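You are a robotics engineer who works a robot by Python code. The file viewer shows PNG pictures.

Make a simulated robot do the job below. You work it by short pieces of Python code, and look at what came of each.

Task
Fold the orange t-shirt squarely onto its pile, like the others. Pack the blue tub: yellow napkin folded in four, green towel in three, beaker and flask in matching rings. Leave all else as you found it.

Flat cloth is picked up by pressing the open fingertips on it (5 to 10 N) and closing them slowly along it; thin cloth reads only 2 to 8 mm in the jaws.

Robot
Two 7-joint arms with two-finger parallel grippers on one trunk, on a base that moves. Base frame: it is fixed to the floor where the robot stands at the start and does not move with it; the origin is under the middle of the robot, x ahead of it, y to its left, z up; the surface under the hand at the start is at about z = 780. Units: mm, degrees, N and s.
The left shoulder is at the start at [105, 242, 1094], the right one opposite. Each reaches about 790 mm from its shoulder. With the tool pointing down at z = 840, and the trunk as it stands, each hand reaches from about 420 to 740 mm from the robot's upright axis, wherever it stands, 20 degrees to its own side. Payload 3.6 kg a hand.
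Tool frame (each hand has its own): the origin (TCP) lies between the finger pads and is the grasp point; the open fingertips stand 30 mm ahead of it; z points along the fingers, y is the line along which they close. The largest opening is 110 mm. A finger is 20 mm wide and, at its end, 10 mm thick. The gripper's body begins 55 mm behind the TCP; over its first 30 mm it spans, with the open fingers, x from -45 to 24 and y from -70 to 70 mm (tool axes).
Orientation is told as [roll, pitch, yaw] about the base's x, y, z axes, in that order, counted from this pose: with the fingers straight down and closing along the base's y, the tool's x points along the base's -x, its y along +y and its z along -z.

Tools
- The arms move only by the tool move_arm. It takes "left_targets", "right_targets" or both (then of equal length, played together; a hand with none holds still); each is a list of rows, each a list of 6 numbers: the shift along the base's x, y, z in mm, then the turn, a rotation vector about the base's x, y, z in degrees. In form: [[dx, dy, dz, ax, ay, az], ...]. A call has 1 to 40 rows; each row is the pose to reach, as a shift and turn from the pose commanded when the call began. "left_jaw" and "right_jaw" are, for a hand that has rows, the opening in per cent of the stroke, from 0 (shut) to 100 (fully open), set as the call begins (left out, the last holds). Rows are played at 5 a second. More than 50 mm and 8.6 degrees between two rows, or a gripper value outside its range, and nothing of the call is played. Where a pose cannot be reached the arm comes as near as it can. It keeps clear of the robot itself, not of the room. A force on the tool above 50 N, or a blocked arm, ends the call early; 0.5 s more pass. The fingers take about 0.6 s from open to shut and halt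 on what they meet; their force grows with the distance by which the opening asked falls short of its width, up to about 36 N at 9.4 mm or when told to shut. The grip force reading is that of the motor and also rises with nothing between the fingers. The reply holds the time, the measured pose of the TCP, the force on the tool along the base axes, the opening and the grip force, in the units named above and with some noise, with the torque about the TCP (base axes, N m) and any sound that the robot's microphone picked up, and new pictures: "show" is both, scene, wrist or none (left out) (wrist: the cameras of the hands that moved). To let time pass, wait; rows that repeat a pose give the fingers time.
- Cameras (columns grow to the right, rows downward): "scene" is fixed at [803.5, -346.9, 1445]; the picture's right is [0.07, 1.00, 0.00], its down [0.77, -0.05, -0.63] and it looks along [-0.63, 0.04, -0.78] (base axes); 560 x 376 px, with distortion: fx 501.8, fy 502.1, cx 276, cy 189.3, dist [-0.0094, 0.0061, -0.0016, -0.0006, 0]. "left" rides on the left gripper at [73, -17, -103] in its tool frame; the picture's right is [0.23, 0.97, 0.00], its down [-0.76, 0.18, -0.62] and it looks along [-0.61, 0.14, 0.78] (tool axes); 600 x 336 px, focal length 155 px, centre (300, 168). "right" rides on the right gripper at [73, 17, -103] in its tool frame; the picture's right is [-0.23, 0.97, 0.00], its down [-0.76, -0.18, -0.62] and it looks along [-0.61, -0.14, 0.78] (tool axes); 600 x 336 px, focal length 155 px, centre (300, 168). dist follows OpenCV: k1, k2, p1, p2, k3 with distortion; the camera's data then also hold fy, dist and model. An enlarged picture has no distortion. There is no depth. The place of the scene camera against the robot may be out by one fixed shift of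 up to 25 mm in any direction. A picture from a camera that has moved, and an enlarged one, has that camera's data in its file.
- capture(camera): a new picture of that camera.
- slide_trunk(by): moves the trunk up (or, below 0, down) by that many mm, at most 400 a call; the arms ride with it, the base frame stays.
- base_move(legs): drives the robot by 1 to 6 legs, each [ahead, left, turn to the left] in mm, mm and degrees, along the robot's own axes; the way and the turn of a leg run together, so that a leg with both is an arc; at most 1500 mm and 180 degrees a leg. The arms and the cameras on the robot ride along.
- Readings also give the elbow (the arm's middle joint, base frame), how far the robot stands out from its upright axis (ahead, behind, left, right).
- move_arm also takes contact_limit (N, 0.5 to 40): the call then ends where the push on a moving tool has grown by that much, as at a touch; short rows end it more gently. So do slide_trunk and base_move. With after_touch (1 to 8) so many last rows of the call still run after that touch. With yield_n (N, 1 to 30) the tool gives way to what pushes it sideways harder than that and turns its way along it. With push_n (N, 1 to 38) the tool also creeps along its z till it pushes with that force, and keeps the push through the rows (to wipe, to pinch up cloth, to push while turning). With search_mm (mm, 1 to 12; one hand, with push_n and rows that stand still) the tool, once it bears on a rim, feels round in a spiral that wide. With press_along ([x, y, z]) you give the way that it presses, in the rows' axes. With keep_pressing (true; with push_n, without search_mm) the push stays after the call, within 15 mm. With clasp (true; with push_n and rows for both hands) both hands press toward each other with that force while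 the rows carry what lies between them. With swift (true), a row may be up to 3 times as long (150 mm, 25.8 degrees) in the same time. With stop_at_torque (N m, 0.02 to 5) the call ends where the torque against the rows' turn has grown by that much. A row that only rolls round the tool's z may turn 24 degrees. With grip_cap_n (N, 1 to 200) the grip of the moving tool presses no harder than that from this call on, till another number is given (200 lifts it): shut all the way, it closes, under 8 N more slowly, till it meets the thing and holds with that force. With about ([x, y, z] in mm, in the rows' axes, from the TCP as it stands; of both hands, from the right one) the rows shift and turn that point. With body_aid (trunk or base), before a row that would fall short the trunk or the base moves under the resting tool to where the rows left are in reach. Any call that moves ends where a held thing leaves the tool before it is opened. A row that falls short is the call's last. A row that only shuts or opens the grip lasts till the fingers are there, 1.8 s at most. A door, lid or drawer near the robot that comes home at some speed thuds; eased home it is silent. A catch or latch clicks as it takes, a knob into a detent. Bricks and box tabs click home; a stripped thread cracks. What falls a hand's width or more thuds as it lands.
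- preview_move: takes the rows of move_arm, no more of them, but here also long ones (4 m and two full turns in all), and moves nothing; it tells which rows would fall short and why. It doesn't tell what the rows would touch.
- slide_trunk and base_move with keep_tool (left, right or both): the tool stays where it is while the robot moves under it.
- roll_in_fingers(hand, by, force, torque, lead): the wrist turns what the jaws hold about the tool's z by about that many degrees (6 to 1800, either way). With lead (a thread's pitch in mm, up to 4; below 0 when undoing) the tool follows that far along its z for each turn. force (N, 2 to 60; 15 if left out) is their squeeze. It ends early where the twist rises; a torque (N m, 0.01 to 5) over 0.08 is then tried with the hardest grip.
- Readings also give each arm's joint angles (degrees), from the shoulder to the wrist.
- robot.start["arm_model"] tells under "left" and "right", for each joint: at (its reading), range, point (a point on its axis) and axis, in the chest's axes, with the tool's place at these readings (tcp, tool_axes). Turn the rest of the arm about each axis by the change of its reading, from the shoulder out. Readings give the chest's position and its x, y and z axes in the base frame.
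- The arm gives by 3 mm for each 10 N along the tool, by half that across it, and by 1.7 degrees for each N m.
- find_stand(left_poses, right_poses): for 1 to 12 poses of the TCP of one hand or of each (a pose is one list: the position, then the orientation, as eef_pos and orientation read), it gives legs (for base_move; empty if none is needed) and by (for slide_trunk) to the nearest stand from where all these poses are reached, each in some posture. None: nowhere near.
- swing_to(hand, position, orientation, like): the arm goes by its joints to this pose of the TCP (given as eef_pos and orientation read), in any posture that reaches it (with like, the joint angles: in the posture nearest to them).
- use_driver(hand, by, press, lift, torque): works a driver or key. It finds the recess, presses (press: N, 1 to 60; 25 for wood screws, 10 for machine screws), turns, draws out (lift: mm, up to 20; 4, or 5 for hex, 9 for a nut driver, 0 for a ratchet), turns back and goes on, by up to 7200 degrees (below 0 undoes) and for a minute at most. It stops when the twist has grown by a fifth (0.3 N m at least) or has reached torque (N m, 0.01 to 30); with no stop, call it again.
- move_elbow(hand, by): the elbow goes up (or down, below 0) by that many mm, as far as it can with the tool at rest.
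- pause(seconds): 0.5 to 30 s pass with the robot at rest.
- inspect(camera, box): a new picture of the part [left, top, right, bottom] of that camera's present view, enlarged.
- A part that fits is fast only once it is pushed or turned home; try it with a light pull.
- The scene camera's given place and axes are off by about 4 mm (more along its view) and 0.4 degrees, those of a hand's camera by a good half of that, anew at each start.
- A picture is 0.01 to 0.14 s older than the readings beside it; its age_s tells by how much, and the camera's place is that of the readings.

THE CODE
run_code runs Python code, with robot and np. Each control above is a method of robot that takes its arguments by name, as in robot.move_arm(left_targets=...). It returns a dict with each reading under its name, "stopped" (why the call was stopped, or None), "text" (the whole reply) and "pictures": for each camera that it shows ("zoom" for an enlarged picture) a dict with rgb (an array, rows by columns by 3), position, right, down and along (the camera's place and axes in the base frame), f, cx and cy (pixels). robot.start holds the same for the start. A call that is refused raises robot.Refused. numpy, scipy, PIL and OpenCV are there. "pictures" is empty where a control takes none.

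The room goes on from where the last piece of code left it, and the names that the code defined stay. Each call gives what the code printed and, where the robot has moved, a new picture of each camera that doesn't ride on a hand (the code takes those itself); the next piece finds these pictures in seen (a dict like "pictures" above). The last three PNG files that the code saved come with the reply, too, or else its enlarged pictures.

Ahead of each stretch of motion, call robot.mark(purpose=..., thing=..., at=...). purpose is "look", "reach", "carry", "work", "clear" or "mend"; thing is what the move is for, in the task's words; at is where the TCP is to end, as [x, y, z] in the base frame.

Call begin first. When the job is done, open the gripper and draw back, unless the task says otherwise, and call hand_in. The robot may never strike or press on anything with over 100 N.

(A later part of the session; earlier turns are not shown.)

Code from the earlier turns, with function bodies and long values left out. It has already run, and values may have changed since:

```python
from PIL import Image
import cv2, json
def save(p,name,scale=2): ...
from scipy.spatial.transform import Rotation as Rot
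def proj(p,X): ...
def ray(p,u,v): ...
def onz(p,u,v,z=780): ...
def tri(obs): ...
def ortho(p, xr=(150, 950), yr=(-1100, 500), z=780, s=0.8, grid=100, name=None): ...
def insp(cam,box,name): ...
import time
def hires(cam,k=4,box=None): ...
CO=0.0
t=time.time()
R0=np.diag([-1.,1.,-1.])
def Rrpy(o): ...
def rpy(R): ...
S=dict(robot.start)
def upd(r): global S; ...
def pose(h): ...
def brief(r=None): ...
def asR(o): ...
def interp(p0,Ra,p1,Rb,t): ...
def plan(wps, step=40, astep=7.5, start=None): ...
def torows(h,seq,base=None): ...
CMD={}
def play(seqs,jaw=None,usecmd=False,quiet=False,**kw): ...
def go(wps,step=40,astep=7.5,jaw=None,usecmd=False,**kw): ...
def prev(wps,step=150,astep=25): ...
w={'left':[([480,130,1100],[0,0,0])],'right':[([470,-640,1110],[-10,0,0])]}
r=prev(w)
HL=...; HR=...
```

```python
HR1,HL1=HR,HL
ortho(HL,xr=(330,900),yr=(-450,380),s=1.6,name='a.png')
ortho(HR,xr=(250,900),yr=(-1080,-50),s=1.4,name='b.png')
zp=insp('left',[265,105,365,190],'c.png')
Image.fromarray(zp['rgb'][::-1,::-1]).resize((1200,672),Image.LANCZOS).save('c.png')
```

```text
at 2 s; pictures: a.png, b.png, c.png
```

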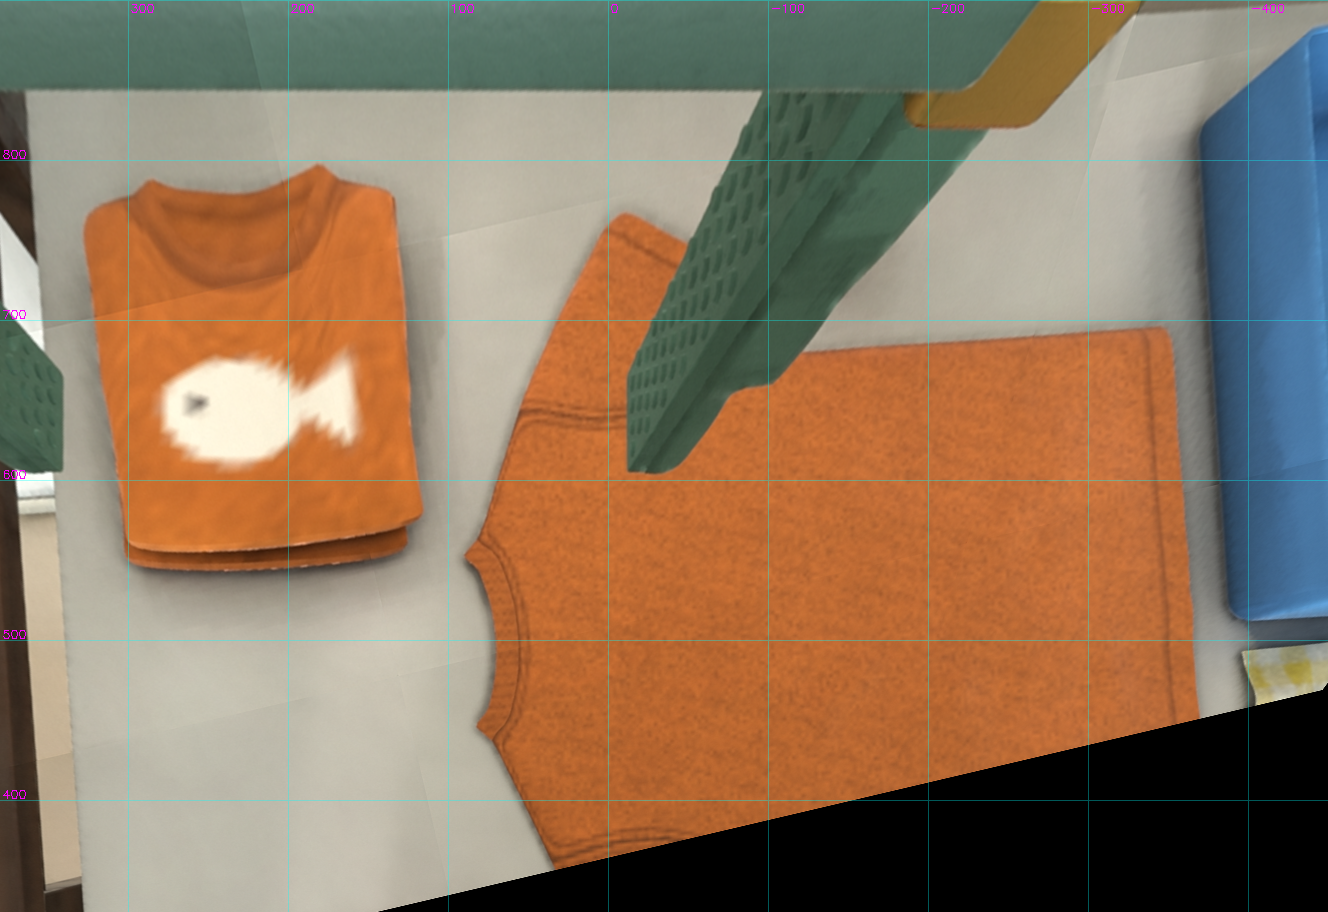

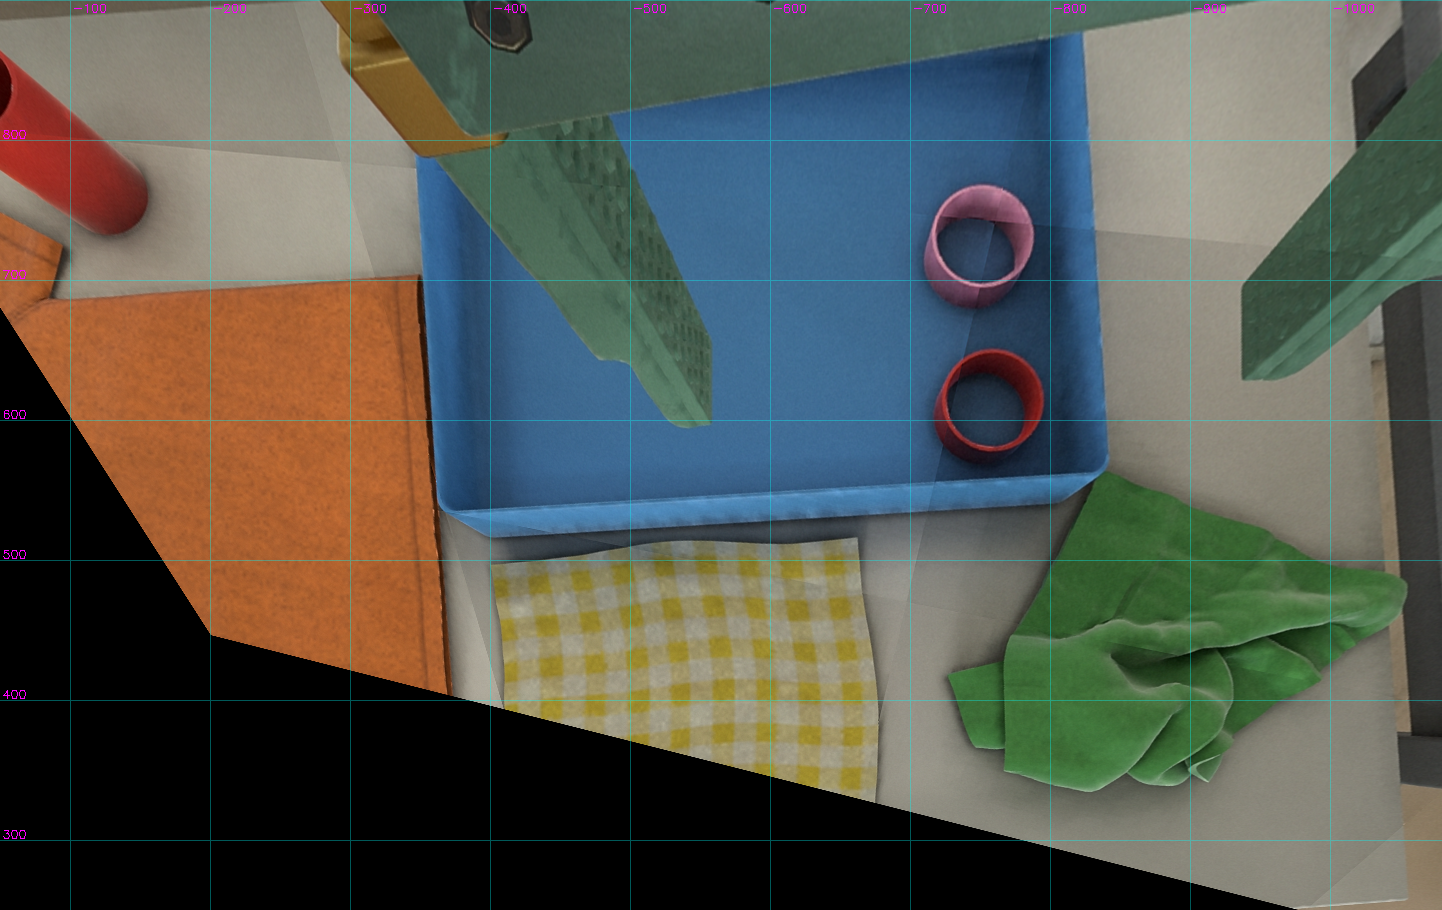

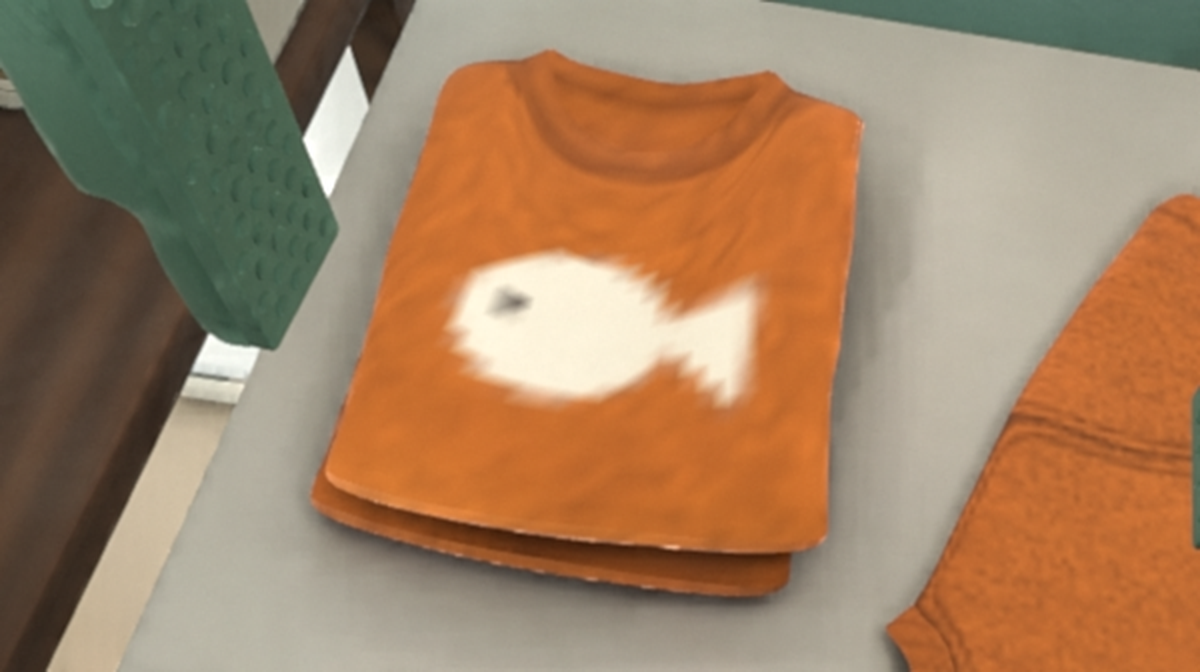

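```python
def fs(L=None,Rr=None):
    kw={}
    if L: kw['left_poses']=[list(map(float,x)) for x in L]
    if Rr: kw['right_poses']=[list(map(float,x)) for x in Rr]
    r=robot.find_stand(**kw); print(r['text'] if isinstance(r,dict) else r); return r
for yl,yr in [(-90,90),(90,-90),(90,90),(-90,-90),(0,0)]:
    print('yaws',yl,yr)
    r=fs([[265,-55,810,0,0,yl],[430,-40,950,0,0,yl],[590,-30,820,0,0,yl]],[[380,-355,810,0,0,yr],[450,-350,880,0,0,yr],[520,-345,815,0,0,yr]])
    r=fs([[755,-25,810,0,0,yl],[600,-35,950,0,0,yl],[430,-45,820,0,0,yl]],[[690,-330,810,0,0,yr],[620,-335,880,0,0,yr],[545,-340,815,0,0,yr]])
print(r.keys())
```

```text
yaws -90 90
legs: [[0.0, 0.0, -15.0]]
by: 0.0
legs: None
by: None
yaws 90 -90
legs: [[-75.0, -150.0, 0.0]]
by: -100.0
legs: None
by: None
yaws 90 90
legs: [[75.0, -225.0, 0.0]]
by: 100.0
legs: None
by: None
yaws -90 -90
legs: [[0.0, 0.0, -15.0]]
by: 0.0
legs: None
by: None
yaws 0 0
legs: [[75.0, -225.0, 0.0]]
by: 100.0
legs: None
by: None
dict_keys(['stopped', 'text', 'legs', 'by', 'pictures'])
at 2 s; pictures: scene
```

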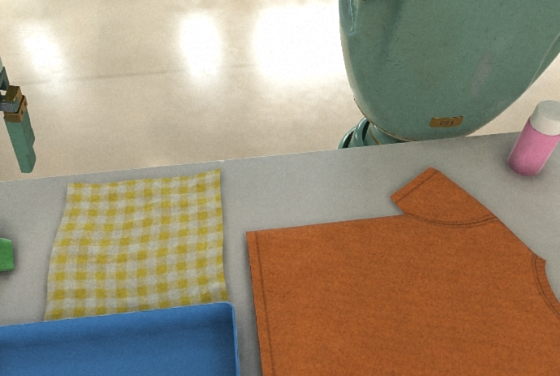

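```python
def fs(L=None,Rr=None,pr=True):
    kw={}
    if L: kw['left_poses']=[list(map(float,x)) for x in L]
    if Rr: kw['right_poses']=[list(map(float,x)) for x in Rr]
    r=robot.find_stand(**kw)
    return r['legs'],r['by']
t=time.time()
for x in [660,690,720,750,780,810,850]:
    print(x,'L',fs([[x,-20,810,0,0,-90]]),'both',fs([[x,0,810,0,0,-90]],[[x-60,-330,810,0,0,90]]))
print(time.time()-t)
sc=robot.capture(camera='scene')['pictures']['scene']
z=insp('scene',[320,0,560,190],'a.png')
Image.fromarray(z['rgb']).resize((1120,752),Image.LANCZOS).save('a.png')
```

```text
660 L ([[0.0, -75.0, 0.0], [0.0, 0.0, -30.0]], 0.0) both ([[75.0, -300.0, 0.0]], 0.0)
690 L ([[75.0, -225.0, 0.0], [0.0, 0.0, -15.0]], 0.0) both ([], -200.0)
720 L ([[0.0, 0.0, -60.0]], 0.0) both ([[75.0, -300.0, 0.0]], 0.0)
750 L ([[75.0, -225.0, 0.0], [0.0, 0.0, -30.0]], 0.0) both (None, None)
780 L ([[75.0, 0.0, 0.0], [0.0, 0.0, -60.0]], 0.0) both (None, None)
810 L ([[75.0, 0.0, 0.0], [0.0, 0.0, -60.0]], 0.0) both (None, None)
850 L ([[75.0, 0.0, 0.0], [0.0, 0.0, -60.0]], 0.0) both (None, None)
2.819664716720581
at 2 s; pictures: scene, a.png
```

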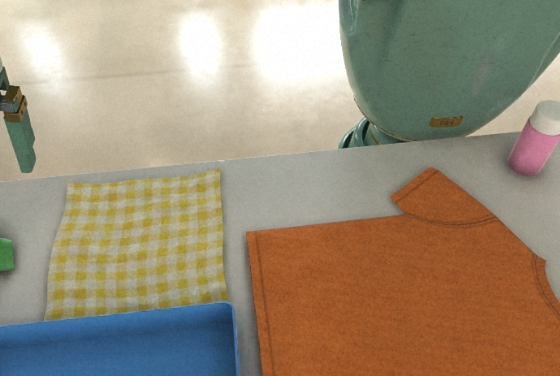

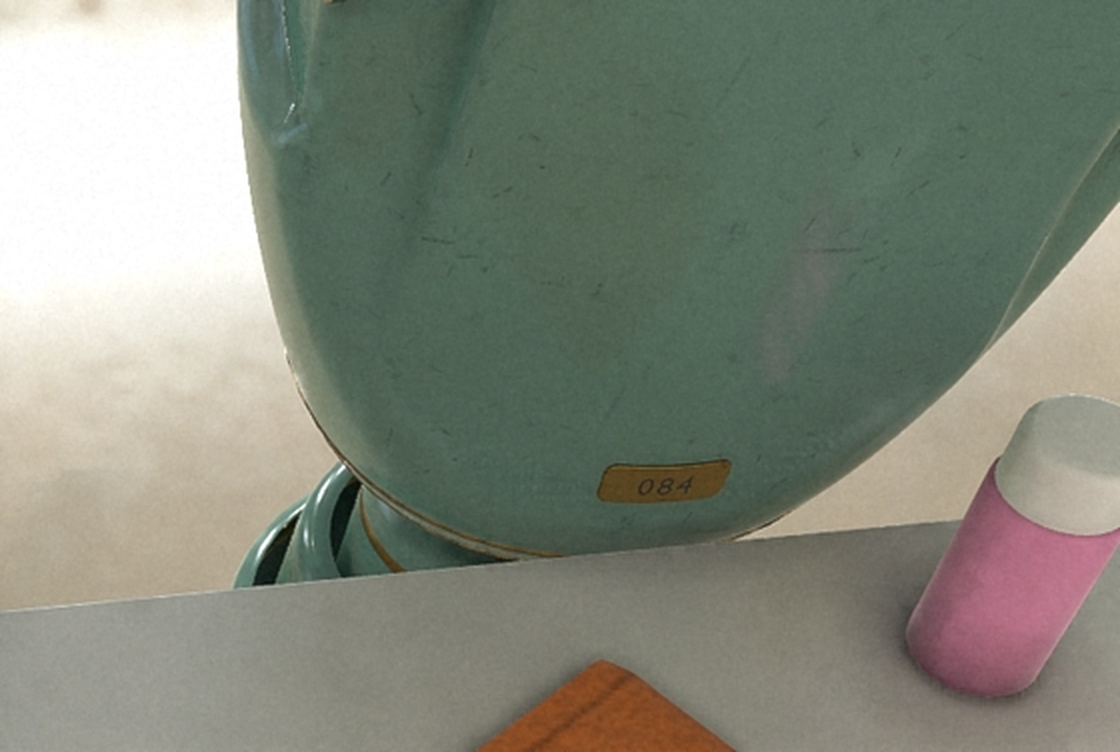

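```python
AM=robot.start['arm_model']
def fk(h,q,full=False):
    m=AM[h]; R=np.eye(3); t=np.zeros(3); pts=[];axs=[]
    for i in range(7):
        a=np.array(m['axis'][i]);a/=np.linalg.norm(a); p=np.array(m['point'][i])
        pts.append(R@p+t); axs.append(R@a)
        Ri=Rot.from_rotvec(a*np.radians(q[i]-m['at'][i])).as_matrix()
        t=R@(p-Ri@p)+t; R=R@Ri
    P_=R@np.array(m['tcp'])+t; Rt=R@np.array(m['tool_axes']).T
    return (P_,Rt,pts,axs) if full else (P_,Rt)
def chest(): return np.array(S['chest position']),np.array(S['chest axes']).T
cp,cR=chest()
for h in('left','right'):
    p,R=fk(h,S[h+'_joint angles']); print(cR@p+cp,rpy(cR@R))
def chest_at(x,y,hd,dz=0,dx=0,pitch=13.8):
    Rz=Rot.from_euler('z',hd,degrees=True).as_matrix()
    return np.array([x,y,0])+Rz@np.array([87.5+dx,-3,1098.5+dz]),Rz@Rot.from_euler('y',pitch,degrees=True).as_matrix()
def ik(h,p,R,q0,ch,it=60):
    cp,cR=ch; p=cR.T@(np.array(p,float)-cp); R=cR.T@R
    q=np.array(q0,float); rg=np.array(AM[h]['range'])
    for k in range(it):
        P_,Rt,pts,axs=fk(h,q,True)
        e=np.r_[p-P_,200*Rot.from_matrix(R@Rt.T).as_rotvec()]
        if np.linalg.norm(e)<0.3: break
        J=np.array([np.r_[np.cross(a,P_-c),200*a] for a,c in zip(axs,pts)]).T
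        n=np.linalg.norm(e); 
        if n>60: e=e*60/n
        dq=J.T@np.linalg.solve(J@J.T+100*np.eye(6),e)
        lim=((q<=rg[:,0]+2.01)&(dq<0))|((q>=rg[:,1]-2.01)&(dq>0))
        if lim.any():
            J[:,lim]=0; dq=J.T@np.linalg.solve(J@J.T+100*np.eye(6),e)
        q=np.clip(q+np.degrees(dq),rg[:,0]+2,rg[:,1]-2)
    P_,Rt,pts,axs=fk(h,q,True)
    return q,np.linalg.norm(p-P_),np.degrees(Rot.from_matrix(R@Rt.T).magnitude()),cR@pts[3]+cp
def ikpath(h,poses,ch,q0=None):
    q=S[h+'_joint angles'] if q0 is None else q0
    for x in poses:
        q,e,a,el=ik(h,x[:3],Rrpy(x[3:]),q,ch,150)
        print('  ',h,x,'err %.0f %.0f'%(e,a),q.round().astype(int).tolist(),el.round())
    return q
# scene camera offset
print(onz(sc,246.5,231.5),onz(sc,432,167.5),onz(sc,391,196.5),onz(sc,545,260))
d=ray(sc,445,122); pos=sc['position']+[20,-10,0]; print('label',pos+d*(0-pos[1])/d[1])
ch=chest_at(60,-190,4)
ikpath('left',[[400,-50,900,0,0,-45],[265,-55,810,0,0,-90],[430,-40,950,0,0,-90],[590,-30,820,0,0,-90],[720,-25,810,0,0,-90],[750,-25,810,0,0,-90]],ch)
ikpath('left',[[400,-50,900,0,0,45],[265,-55,810,0,0,90],[430,-40,950,0,0,90],[590,-30,820,0,0,90],[720,-25,810,0,0,90],[750,-25,810,0,0,90]],ch)
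ikpath('right',[[400,-400,900,0,0,45],[380,-355,810,0,0,90],[450,-350,880,0,0,90],[520,-345,815,0,0,90],[690,-330,810,0,0,90]],ch)
ikpath('right',[[400,-400,900,0,0,-45],[380,-355,810,0,0,-90],[450,-350,880,0,0,-90],[520,-345,815,0,0,-90],[690,-330,810,0,0,-90]],ch)
```

```text
[ 479.25482499  130.49773256 1100.8168497 ] [0.09649648 0.12156875 0.09551266]
[ 468.911879   -639.75188896 1111.07562798] [-9.57594104 -0.06999002  0.17987373]
[ 346.51025338 -363.39438983  780.        ] [231.86691397 -30.93714331 780.        ] [ 291.64365633 -117.4575278   780.        ] [430.98052893  92.9435237  780.        ]
label [165.80374562   0.         806.40130117]
   left [400, -50, 900, 0, 0, -45] err 0 0 [99, 37, -86, 138, 126, -114, 89] [ 403.  239. 1074.]
   left [265, -55, 810, 0, 0, -90] err 37 10 [58, 24, -83, 142, 134, -162, 90] [352. 170. 885.]
   left [430, -40, 950, 0, 0, -90] err 0 0 [83, 32, -58, 132, 160, -159, 71] [ 404.  217. 1010.]
   left [590, -30, 820, 0, 0, -90] err 0 0 [59, 15, -40, 93, 115, -162, 24] [380. 133. 896.]
   left [720, -25, 810, 0, 0, -90] err 0 0 [76, -5, -22, 40, 62, -125, -32] [438.  38. 974.]
   left [750, -25, 810, 0, 0, -90] err 10 3 [94, -11, -26, 4, 53, -98, -52] [ 458.    7. 1067.]
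   left [400, -50, 900, 0, 0, 45] err 0 0 [120, 35, -107, 138, 120, -90, 168] [ 401.  231. 1162.]
   left [265, -55, 810, 0, 0, 90] err 22 43 [138, -9, -142, 142, 105, -26, 170] [ 418.    9. 1249.]
   left [430, -40, 950, 0, 0, 90] err 0 0 [163, 15, -143, 132, 145, -47, 166] [ 320.  132. 1345.]
   left [590, -30, 820, 0, 0, 90] err 0 0 [128, 12, -143, 93, 135, -53, 156] [ 436.  125. 1200.]
   left [720, -25, 810, 0, 0, 90] err 0 0 [108, 2, -135, 40, 152, -79, 137] [ 463.   66. 1097.]
   left [750, -25, 810, 0, 0, 90] err 11 0 [96, -10, -136, 5, 162, -94, 128] [ 453.    5. 1034.]
   right [400, -400, 900, 0, 0, 45] err 17 5 [112, 62, -101, 142, 127, -104, 70] [ 370. -677. 1114.]
   right [380, -355, 810, 0, 0, 90] err 12 3 [78, 51, -88, 142, 106, -113, 41] [ 395. -637.  999.]
   right [450, -350, 880, 0, 0, 90] err 0 0 [91, 51, -82, 136, 122, -116, 37] [ 412. -636. 1050.]
   right [520, -345, 815, 0, 0, 90] err 0 0 [80, 46, -79, 118, 109, -112, 21] [ 416. -615. 1004.]
   right [690, -330, 810, 0, 0, 90] err 0 0 [84, 26, -72, 70, 107, -112, -8] [ 468. -516. 1001.]
   right [400, -400, 900, 0, 0, -45] err 17 5 [121, 61, -110, 142, 126, -98, 157] [ 370. -675. 1136.]
   right [380, -355, 810, 0, 0, -90] err 32 20 [132, 57, -145, 142, 104, -56, 170] [ 373. -667. 1161.]
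   right [450, -350, 880, 0, 0, -90] err 14 9 [146, 33, -145, 129, 129, -56, 170] [ 408. -569. 1259.]
   right [520, -345, 815, 0, 0, -90] err 7 5 [132, 28, -145, 115, 120, -51, 170] [ 452. -542. 1207.]
   right [690, -330, 810, 0, 0, -90] err 0 0 [117, 18, -136, 70, 139, -67, 151] [ 488. -480. 1143.]
at 2 s; pictures: none, as the robot has not moved
```

```python
def allik(h,x,ch,n=40,seed=0):
    rng=np.random.default_rng(seed); rg=np.array(AM[h]['range']); out=[]
    for i in range(n):
        q0=np.clip(np.array(S[h+'_joint angles'])+rng.normal(0,45,7),rg[:,0],rg[:,1])
        q,e,a,el=ik(h,x[:3],Rrpy(x[3:]),q0,ch,60)
        if e<1 and a<1: out.append((el[2],q.round().astype(int).tolist(),el.round().tolist()))
    out.sort()
    print(h,x,len(out))
    for o in out[::max(1,len(out)//4)]: print('    ',o[1],o[2])
ch=chest()
allik('left',[265,-50,810,0,0,-86],ch)
allik('left',[430,-50,950,0,0,-86],ch)
allik('left',[580,-30,820,0,0,-86],ch)
allik('right',[380,-355,810,0,0,94],ch)
prev({'left':[([270,-50,880],[0,0,-86]),([265,-50,810],[0,0,-86]),([430,-40,930],[0,0,-86]),([585,-30,822],[0,0,-86])],
      'right':[([380,-355,880],[0,0,94]),([380,-355,810],[0,0,94]),([450,-350,865],[0,0,94]),([520,-345,820],[0,0,94])]})
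SC=dict(sc); SC['position']=sc['position']+[18,-11,0]
ortho(SC,xr=(170,620),yr=(-420,260),s=2,name='a.png',grid=50)
```

```text
left [265, -50, 810, 0, 0, -86] 35
     [60, -1, -82, 121, 126, -162, 96] [333.0, 205.0, 882.0]
     [62, -1, -83, 121, 123, -157, 93] [339.0, 207.0, 888.0]
     [77, 0, -92, 121, 111, -127, 79] [383.0, 210.0, 953.0]
     [97, -3, -105, 121, 106, -98, 71] [411.0, 195.0, 1048.0]
     [118, -12, -117, 121, 106, -67, 63] [399.0, 153.0, 1157.0]
left [430, -50, 950, 0, 0, -86] 34
     [86, -1, -64, 98, 147, -162, 77] [406.0, 209.0, 1014.0]
     [87, -1, -64, 98, 146, -161, 77] [407.0, 210.0, 1015.0]
     [93, 2, -70, 98, 137, -143, 63] [414.0, 223.0, 1044.0]
     [109, 5, -87, 98, 133, -114, 45] [417.0, 239.0, 1122.0]
     [130, 2, -109, 98, 139, -83, 25] [389.0, 224.0, 1225.0]
left [580, -30, 820, 0, 0, -86] 38
     [65, -20, -25, 58, 65, -145, 5] [346.0, 122.0, 933.0]
     [67, -17, -32, 58, 73, -143, 8] [355.0, 137.0, 937.0]
     [76, -7, -55, 58, 91, -130, 11] [383.0, 178.0, 965.0]
     [88, -2, -80, 58, 107, -110, 8] [406.0, 202.0, 1017.0]
     [108, -5, -117, 58, 133, -82, -4] [414.0, 188.0, 1103.0]
right [380, -355, 810, 0, 0, 94] 27
     [16, 47, 0, 129, 128, -162, 9] [142.0, -469.0, 881.0]
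     [62, 81, -65, 129, 104, -97, -17] [169.0, -546.0, 1053.0]
     [98, 82, -104, 129, 103, -90, -18] [178.0, -546.0, 1079.0]
     [123, 79, -131, 129, 102, -84, -20] [186.0, -544.0, 1101.0]
     [135, 77, -145, 129, 102, -79, -21] [193.0, -541.0, 1119.0]
left hand would fall short: row 4, 5 (row 4: the arm would meet the robot's body; short by 38.0 mm and 9.0 degrees; another posture of the arm reaches the last pose; with body_aid the robot looks for a place from which the rows are in reach)
at 2 s; pictures: scene, a.png
```

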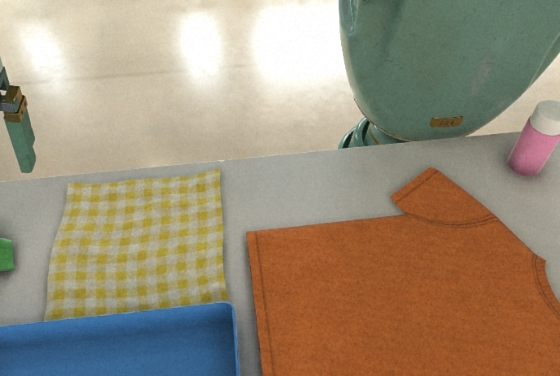

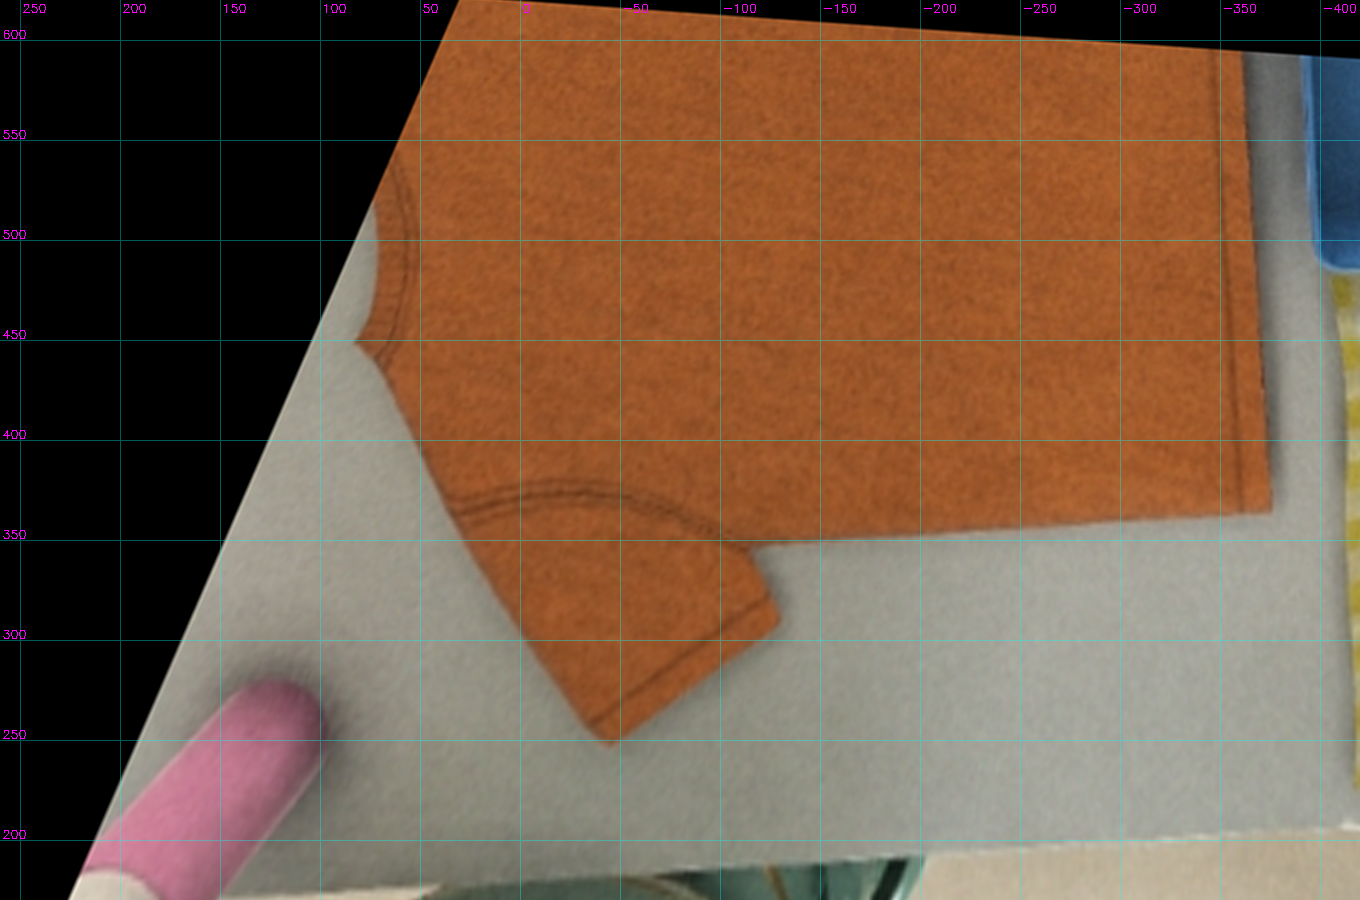

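```python
def drive_to(x,y,hd,**kw):
    bx,by,bh=S['robot x, y, heading']; th=np.radians(hd-bh)
    d=Rot.from_euler('z',-bh,degrees=True).apply([x-bx,y-by,0])[:2]
    if abs(th)>1e-3:
        A=np.array([[np.sin(th),-(1-np.cos(th))],[1-np.cos(th),np.sin(th)]])/th
        d=np.linalg.solve(A,d)
    r=upd(robot.base_move(legs=[[float(d[0]),float(d[1]),float(hd-bh)]],**kw)); brief(r); CMD.clear(); return r
O=np.array([531.,-362.]); th0=np.radians(4.0)
U=np.array([-np.sin(th0),np.cos(th0)]); V=np.array([np.cos(th0),np.sin(th0)])
def sh(s,v,z): return np.r_[O+s*U+v*V,z]
robot.mark(purpose='reach',thing='orange t-shirt, near sleeve and hem corner',at=sh(333,-228,810).round().tolist())
drive_to(-55,-165,4)
print(prev({'left':[(sh(333,-228,860),[0,0,-86]),(sh(333,-228,810),[0,0,-86]),(sh(333,-90,920),[0,0,-86]),(sh(333,40,825),[0,0,-86])],
      'right':[(sh(18,-138,860),[0,0,94]),(sh(18,-138,810),[0,0,94]),(sh(18,-90,850),[0,0,94]),(sh(18,-50,825),[0,0,94])]})['stopped'])
```

```text
t 4.1 stopped: None base [-52.2, -167.0, 3.9] trunk [-212.0, 552.0]
  left [416.1, -2.6, 1099.6] [0.2, 0.1, 4.2] F [-0.2, -0.3, 0.0] w 110.0 gf 0.1 elb [269.1, 239.9, 1230.1] q [133, 32, -92, 98, 160, -124, 111]
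  right [461.4, -771.2, 1109.9] [-10.0, 0.1, 4.3] F [0.2, -0.4, 0.4] w 110.0 gf 0.0 elb [203.0, -669.1, 1180.1] q [144, 68, -109, 57, 139, -145, 41]
every row is in reach
None
at 4 s; pictures: scene
```

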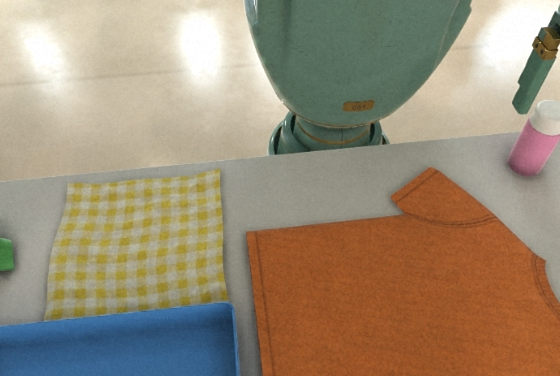

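```python
def cam_in_robot(p,b):
    Rz=Rot.from_euler('z',-b[2],degrees=True).as_matrix(); q=dict(p)
    q['position']=Rz@(p['position']-np.array([b[0],b[1],0]))
    for k in('right','down','along'): q[k]=Rz@p[k]
    return q
print('label',tri([(cam_in_robot(SC,[-1.3,2.7,0.1]),445,122),(cam_in_robot(SC,[-52.2,-167,3.9]),358,105)]))
HR2=hires('right',4,(0,0,600,252)); HL2=hires('left',4,(0,0,600,252))
ortho(HL2,xr=(270,900),yr=(-520,380),s=1.5,name='a.png')
ortho(HR2,xr=(270,900),yr=(-1100,-200),s=1.5,name='b.png')
```

```text
label (array([138.41981718,  10.32634768, 783.90676464]), [array([ 0.3, -1.3]), array([-0.3,  1.3])])
at 4 s; pictures: a.png, b.png
```

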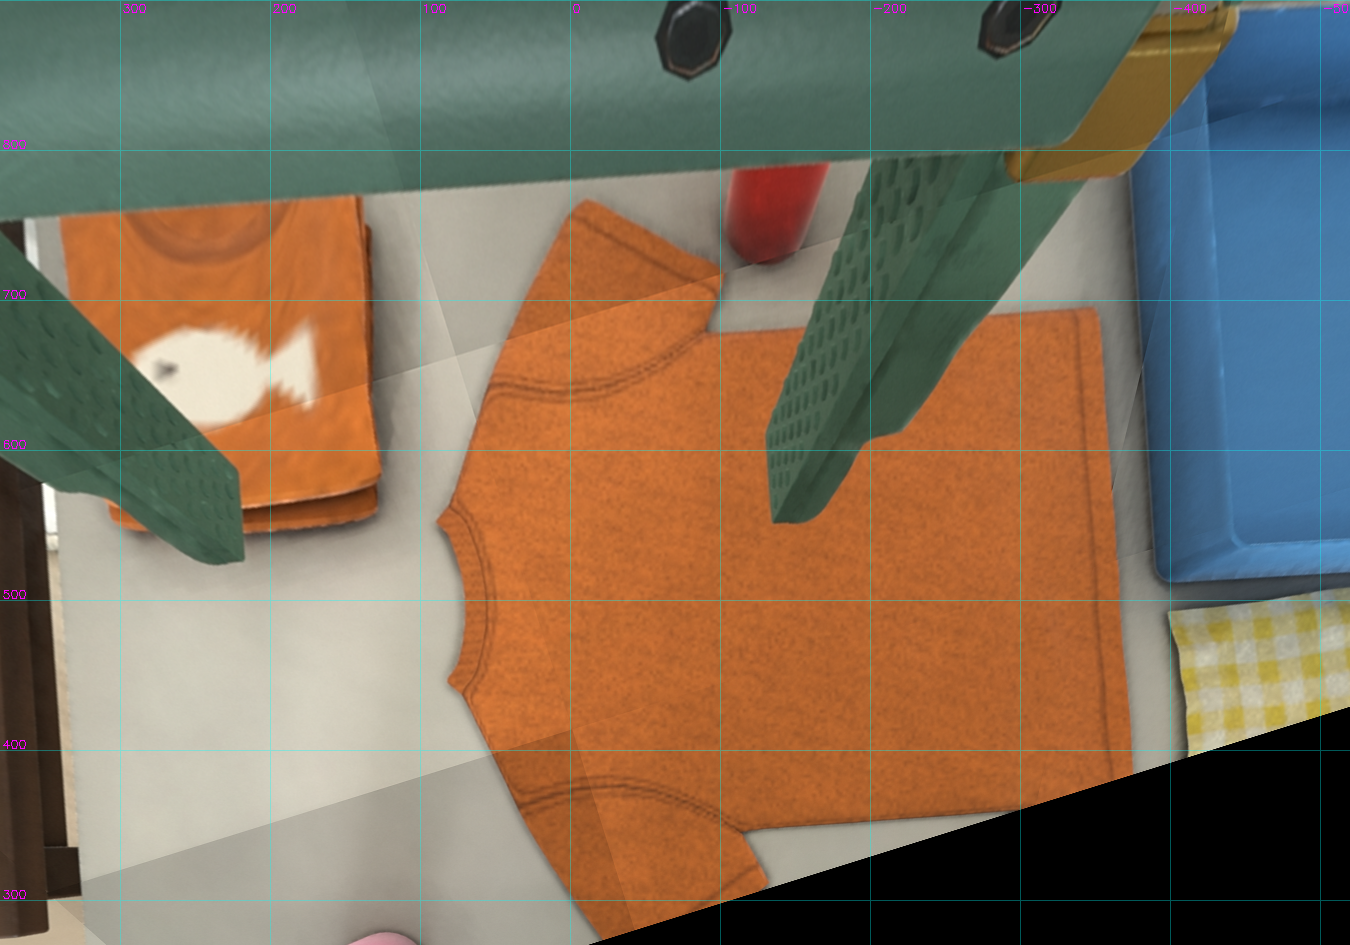

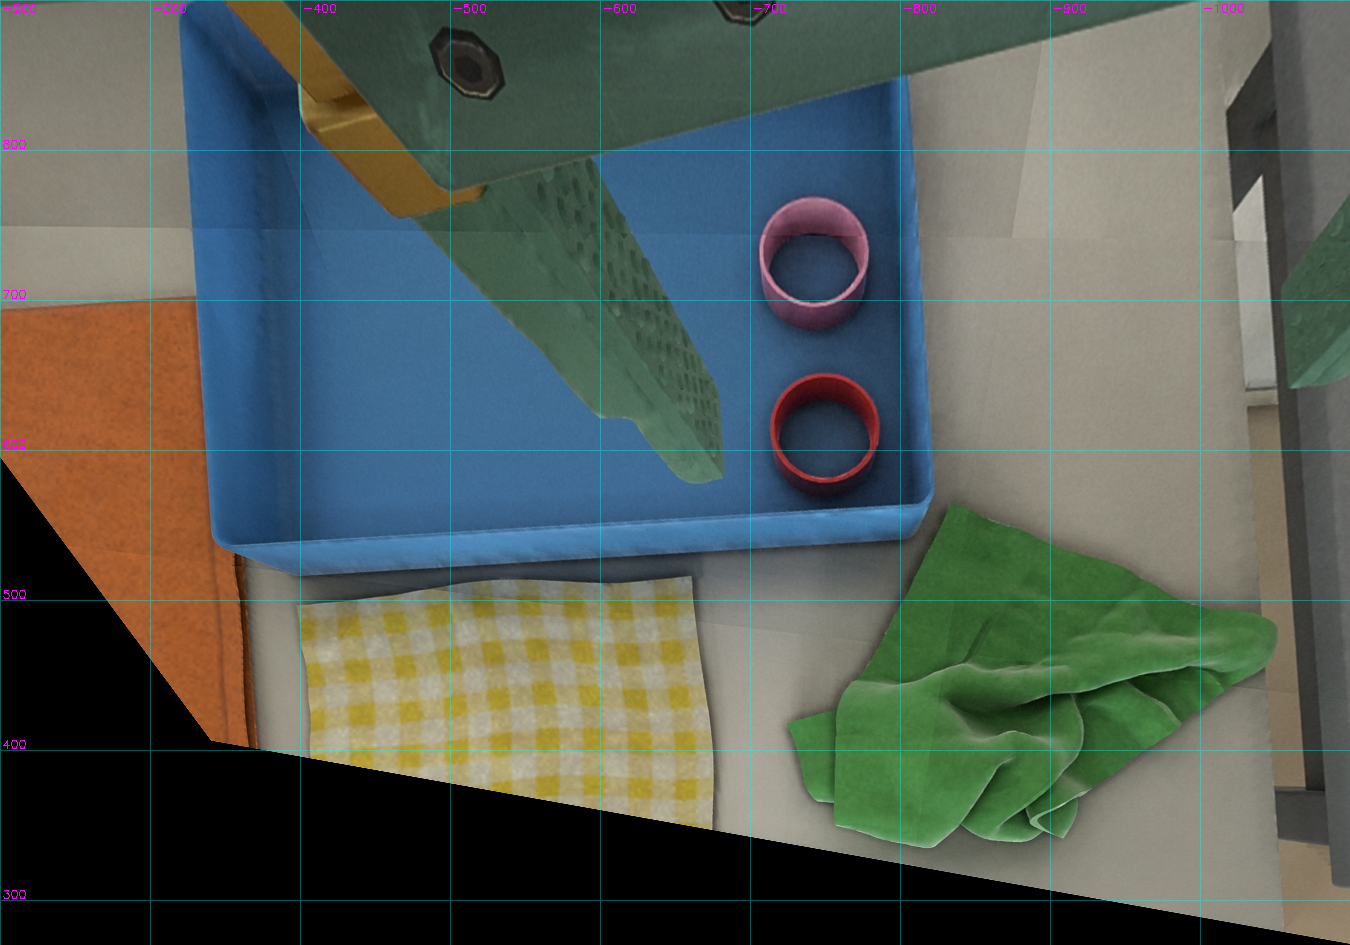

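```python
robot.mark(purpose='reach',thing='orange t-shirt, near sleeve and hem corner',at=sh(333,-228,810).round().tolist())
go({'left':[(sh(333,-228,900),[0,0,-86]),(sh(333,-228,845),[0,0,-86])],
    'right':[(sh(18,-138,900),[0,0,94]),(sh(18,-138,845),[0,0,94])]},step=45,astep=8,jaw={'left':33,'right':33})
def tips(h):
    p,R=pose(h); w=S[h+'_width']; out=[]
    for sg in(1,-1):
        out.append([p+R@np.array([a,sg*(w/2+b),30]) for a,b in[(-10,0),(10,0),(10,10),(-10,10)]])
    return np.array(out)
def orth2(p,c,half,z=780,s=4,name=None,marks=(),polys=(),grid=20):
    hx,hy=(half,half) if np.isscalar(half) else half
    xr=(c[0]-hx,c[0]+hx); yr=(c[1]-hy,c[1]+hy)
    im=ortho(p,xr,yr,z,s,grid)
    f=lambda X:(int(round((yr[1]-X[1])*s)),int(round((xr[1]-X[0])*s)))
    for m in marks: cv2.drawMarker(im,f(m),(255,255,255),cv2.MARKER_CROSS,12,1)
    for pl in polys: cv2.polylines(im,[np.array([f(X) for X in pl])],True,(255,255,0),1)
    if name: Image.fromarray(im).save(name)
    return im
HL=hires('left',4,(150,0,450,252)); HR=hires('right',4,(150,0,450,252))
a=orth2(HL,(290,-60),80,z=782,polys=tips('left')); b=orth2(HR,(400,-340),80,z=782,polys=tips('right'))
Image.fromarray(np.hstack([a,b])).save('a.png')
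Image.fromarray(np.hstack([HL['rgb'][200:1000,800:1600][::-1,::-1],HR['rgb'][200:1000,800:1600][::-1,::-1]])).save('b.png')
```

```text
t 7.5 stopped: None base [-52.2, -167.1, 3.9] trunk [-212.0, 552.0]
  left [279.7, -44.7, 845.0] [0.0, 0.0, -86.0] F [-0.2, -0.1, -0.1] w 36.7 gf 0.1 elb [280.8, 240.0, 983.9] q [80, 32, -80, 135, 119, -128, 56]
  right [392.4, -353.0, 844.8] [0.1, -0.1, 94.0] F [0.0, -0.4, -0.2] w 35.9 gf 0.1 elb [293.2, -618.0, 1095.1] q [106, 54, -105, 124, 112, -94, 10]
  > left joints allow a turn about the tool's z of: [250.0, -130.0]
  > right joints allow a turn about the tool's z of: [170.0, -190.0]
at 8 s; pictures: scene, a.png, b.png
```

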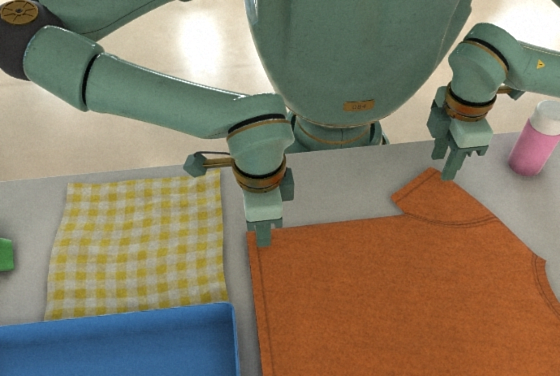

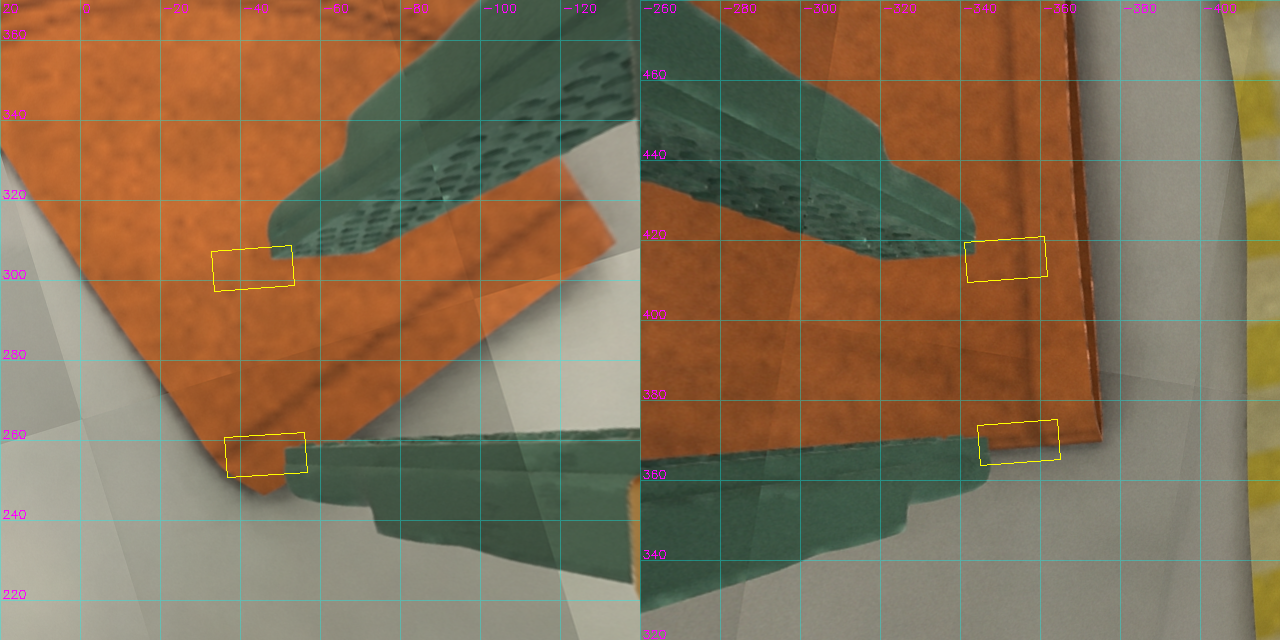

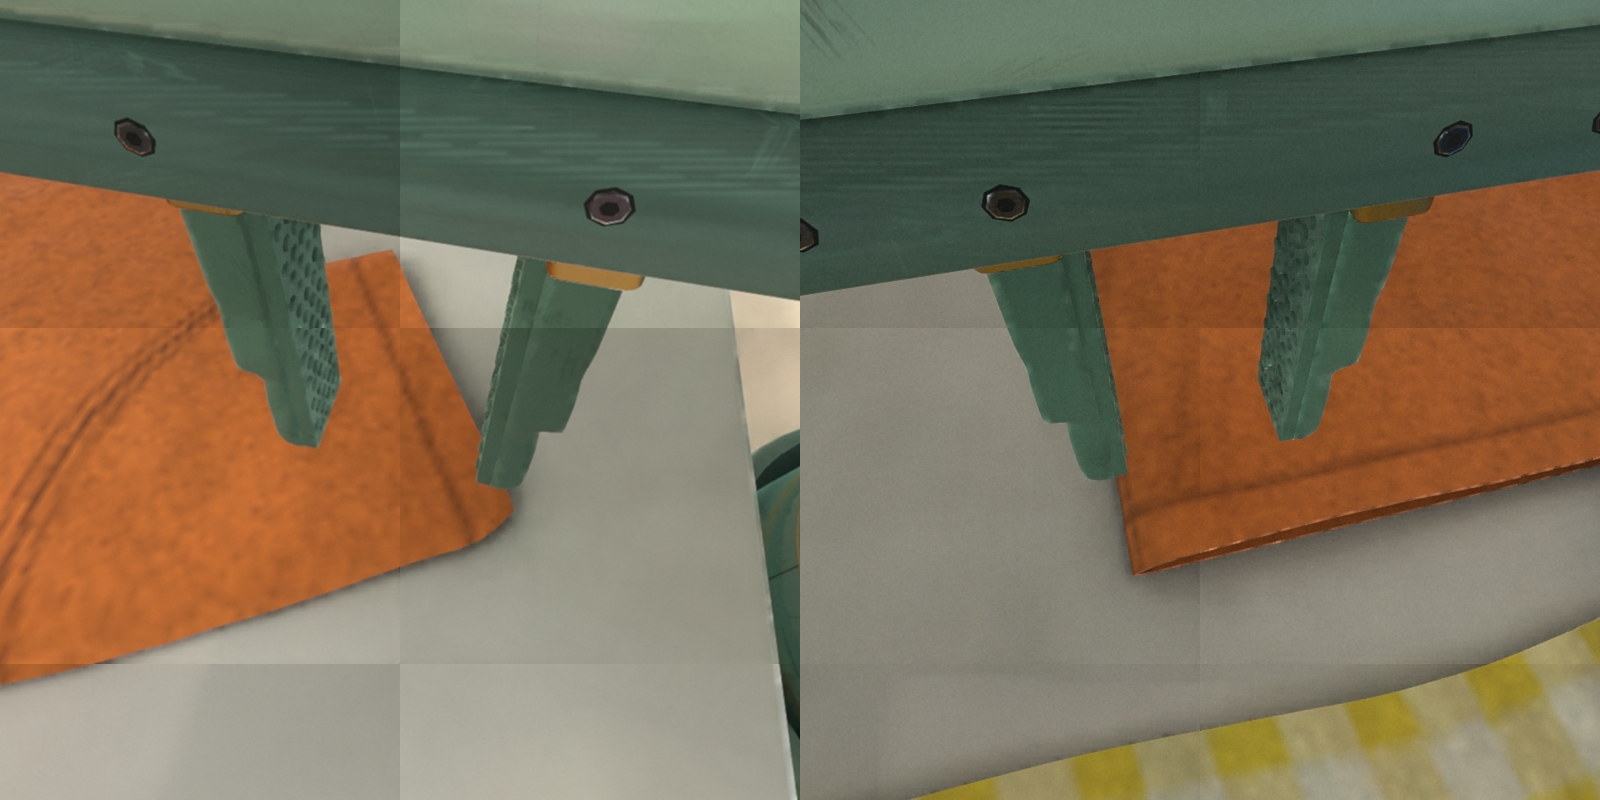

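```python
go({'left':[(sh(333,-228,817),None)],'right':[(sh(20,-135,817),None)]},step=15,quiet=True)
Z=[[0]*6]
r=upd(robot.move_arm(left_targets=Z*4,right_targets=Z*4,push_n=7)); brief(r)
def closeup(name='b.png',hands=('left','right')):
    ims=[]
    for h in hands:
        z=robot.inspect(camera=h,box=[210,70,390,171])['pictures']['zoom']
        ims.append(cv2.resize(z['rgb'][::-1,::-1],(780,437),interpolation=cv2.INTER_CUBIC))
    Image.fromarray(np.hstack(ims)).save(name)
closeup()
```

```text
t 9.6 stopped: None base [-52.2, -167.1, 3.9] trunk [-212.0, 552.0]
  left [280.1, -46.2, 811.7] [0.0, -0.1, -86.0] F [-0.2, 0.2, 7.5] w 36.7 gf 0.0 elb [266.9, 240.2, 956.0] q [73, 32, -81, 133, 111, -127, 52]
  right [394.2, -351.7, 815.9] [-0.3, 0.0, 93.9] F [-0.1, -0.9, 5.9] w 35.9 gf 0.0 elb [295.9, -615.0, 1079.3] q [102, 53, -105, 123, 106, -91, 9]
  > left joints allow a turn about the tool's z of: [240.0, -130.0]
  > right joints allow a turn about the tool's z of: [170.0, -180.0]
at 10 s; pictures: scene, b.png
```

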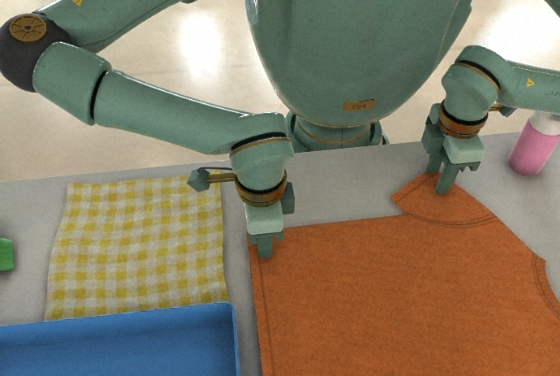

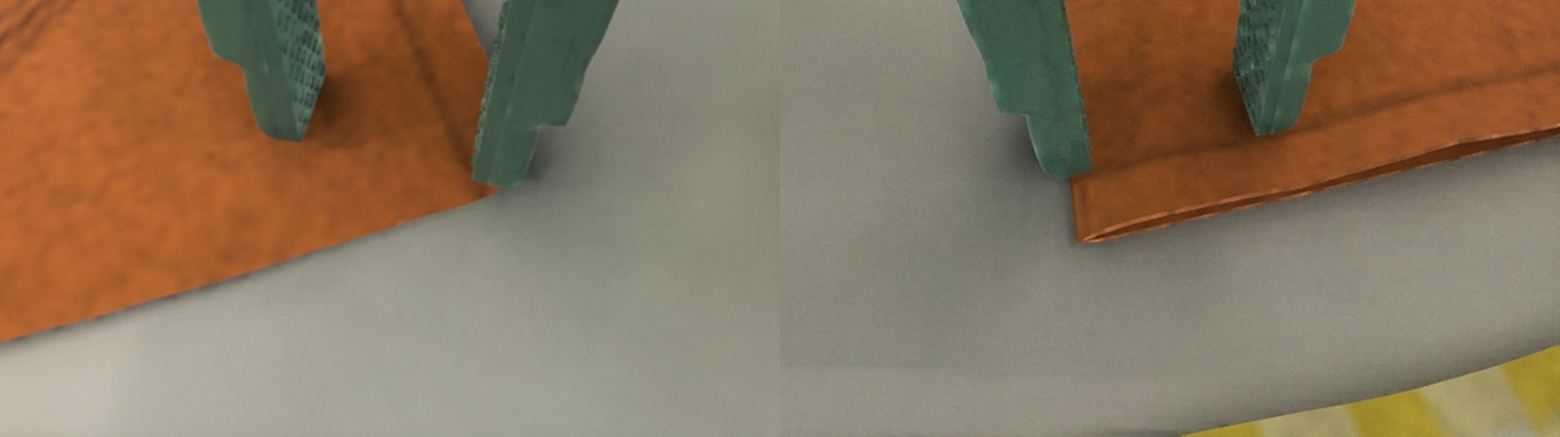

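```python
robot.mark(purpose='work',thing='orange t-shirt, near side fold',at=sh(333,30,825).round().tolist())
r=upd(robot.move_arm(left_targets=Z*5,right_targets=Z*5,push_n=7,left_jaw=0,right_jaw=0,grip_cap_n=7)); brief(r)
closeup()
```

```text
t 13.2 stopped: None base [-52.2, -167.1, 3.9] trunk [-212.0, 552.0]
  left [280.3, -46.4, 811.9] [0.1, -0.2, -86.1] F [-0.3, -0.1, 5.8] w 2.5 gf 8.8 elb [266.9, 240.2, 956.0] q [73, 32, -81, 133, 110, -127, 52]
  right [394.4, -350.9, 815.7] [-0.5, 0.0, 93.8] F [0.9, -1.0, 8.8] w 4.8 gf 8.0 elb [296.1, -614.1, 1077.9] q [101, 52, -105, 123, 106, -91, 9]
  > left joints allow a turn about the tool's z of: [240.0, -130.0]
  > right joints allow a turn about the tool's z of: [170.0, -180.0]
at 13 s; pictures: scene, b.png
```

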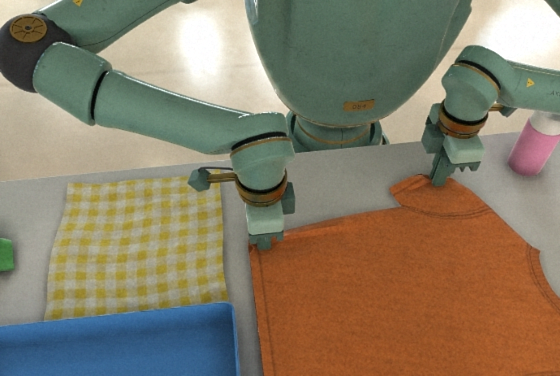

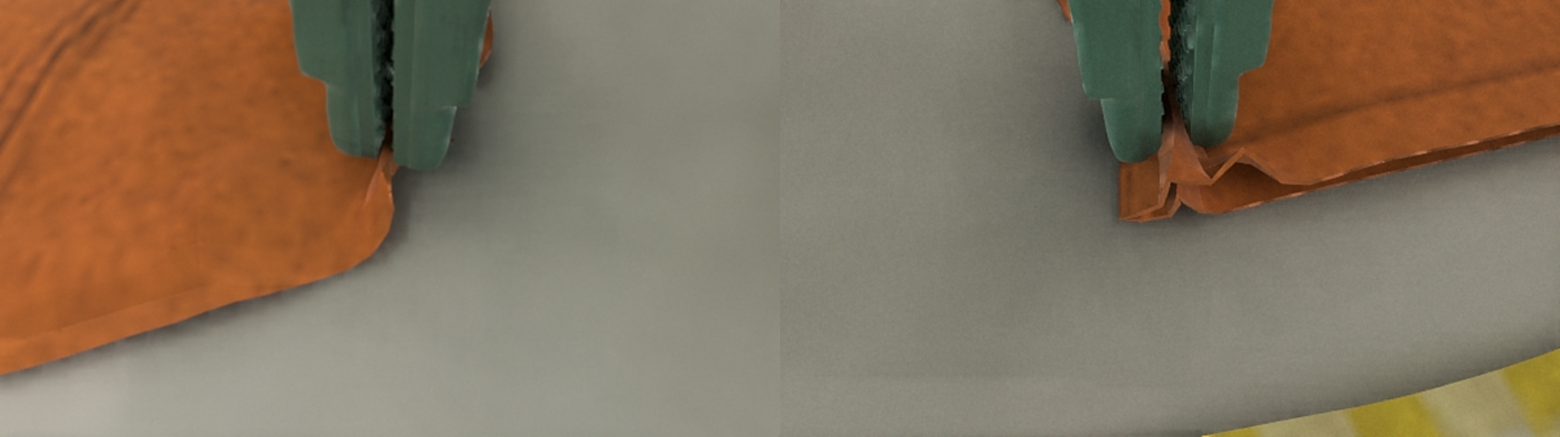

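```python
def scene(k=1):
    p=robot.capture(camera='scene')['pictures']['scene'] if k==1 else hires('scene',k)
    p=dict(p); p['position']=p['position']+SOFF; return p
SOFF=np.array([19,-11,0.])
p=scene(2)
outline=[sh(s,v,0) for s,v in[(0,-166.5),(259,-167),(247,-204),(337,-260),(408,-138),(449,-51),(448,53),(408,138),(334,262),(247,204),(259,167),(0,166.5)]]
orth2(p,(420,-130),(200,280),z=783,s=2.2,name='a.png',polys=[outline],grid=50)
```

```text
at 13 s; pictures: a.png
```

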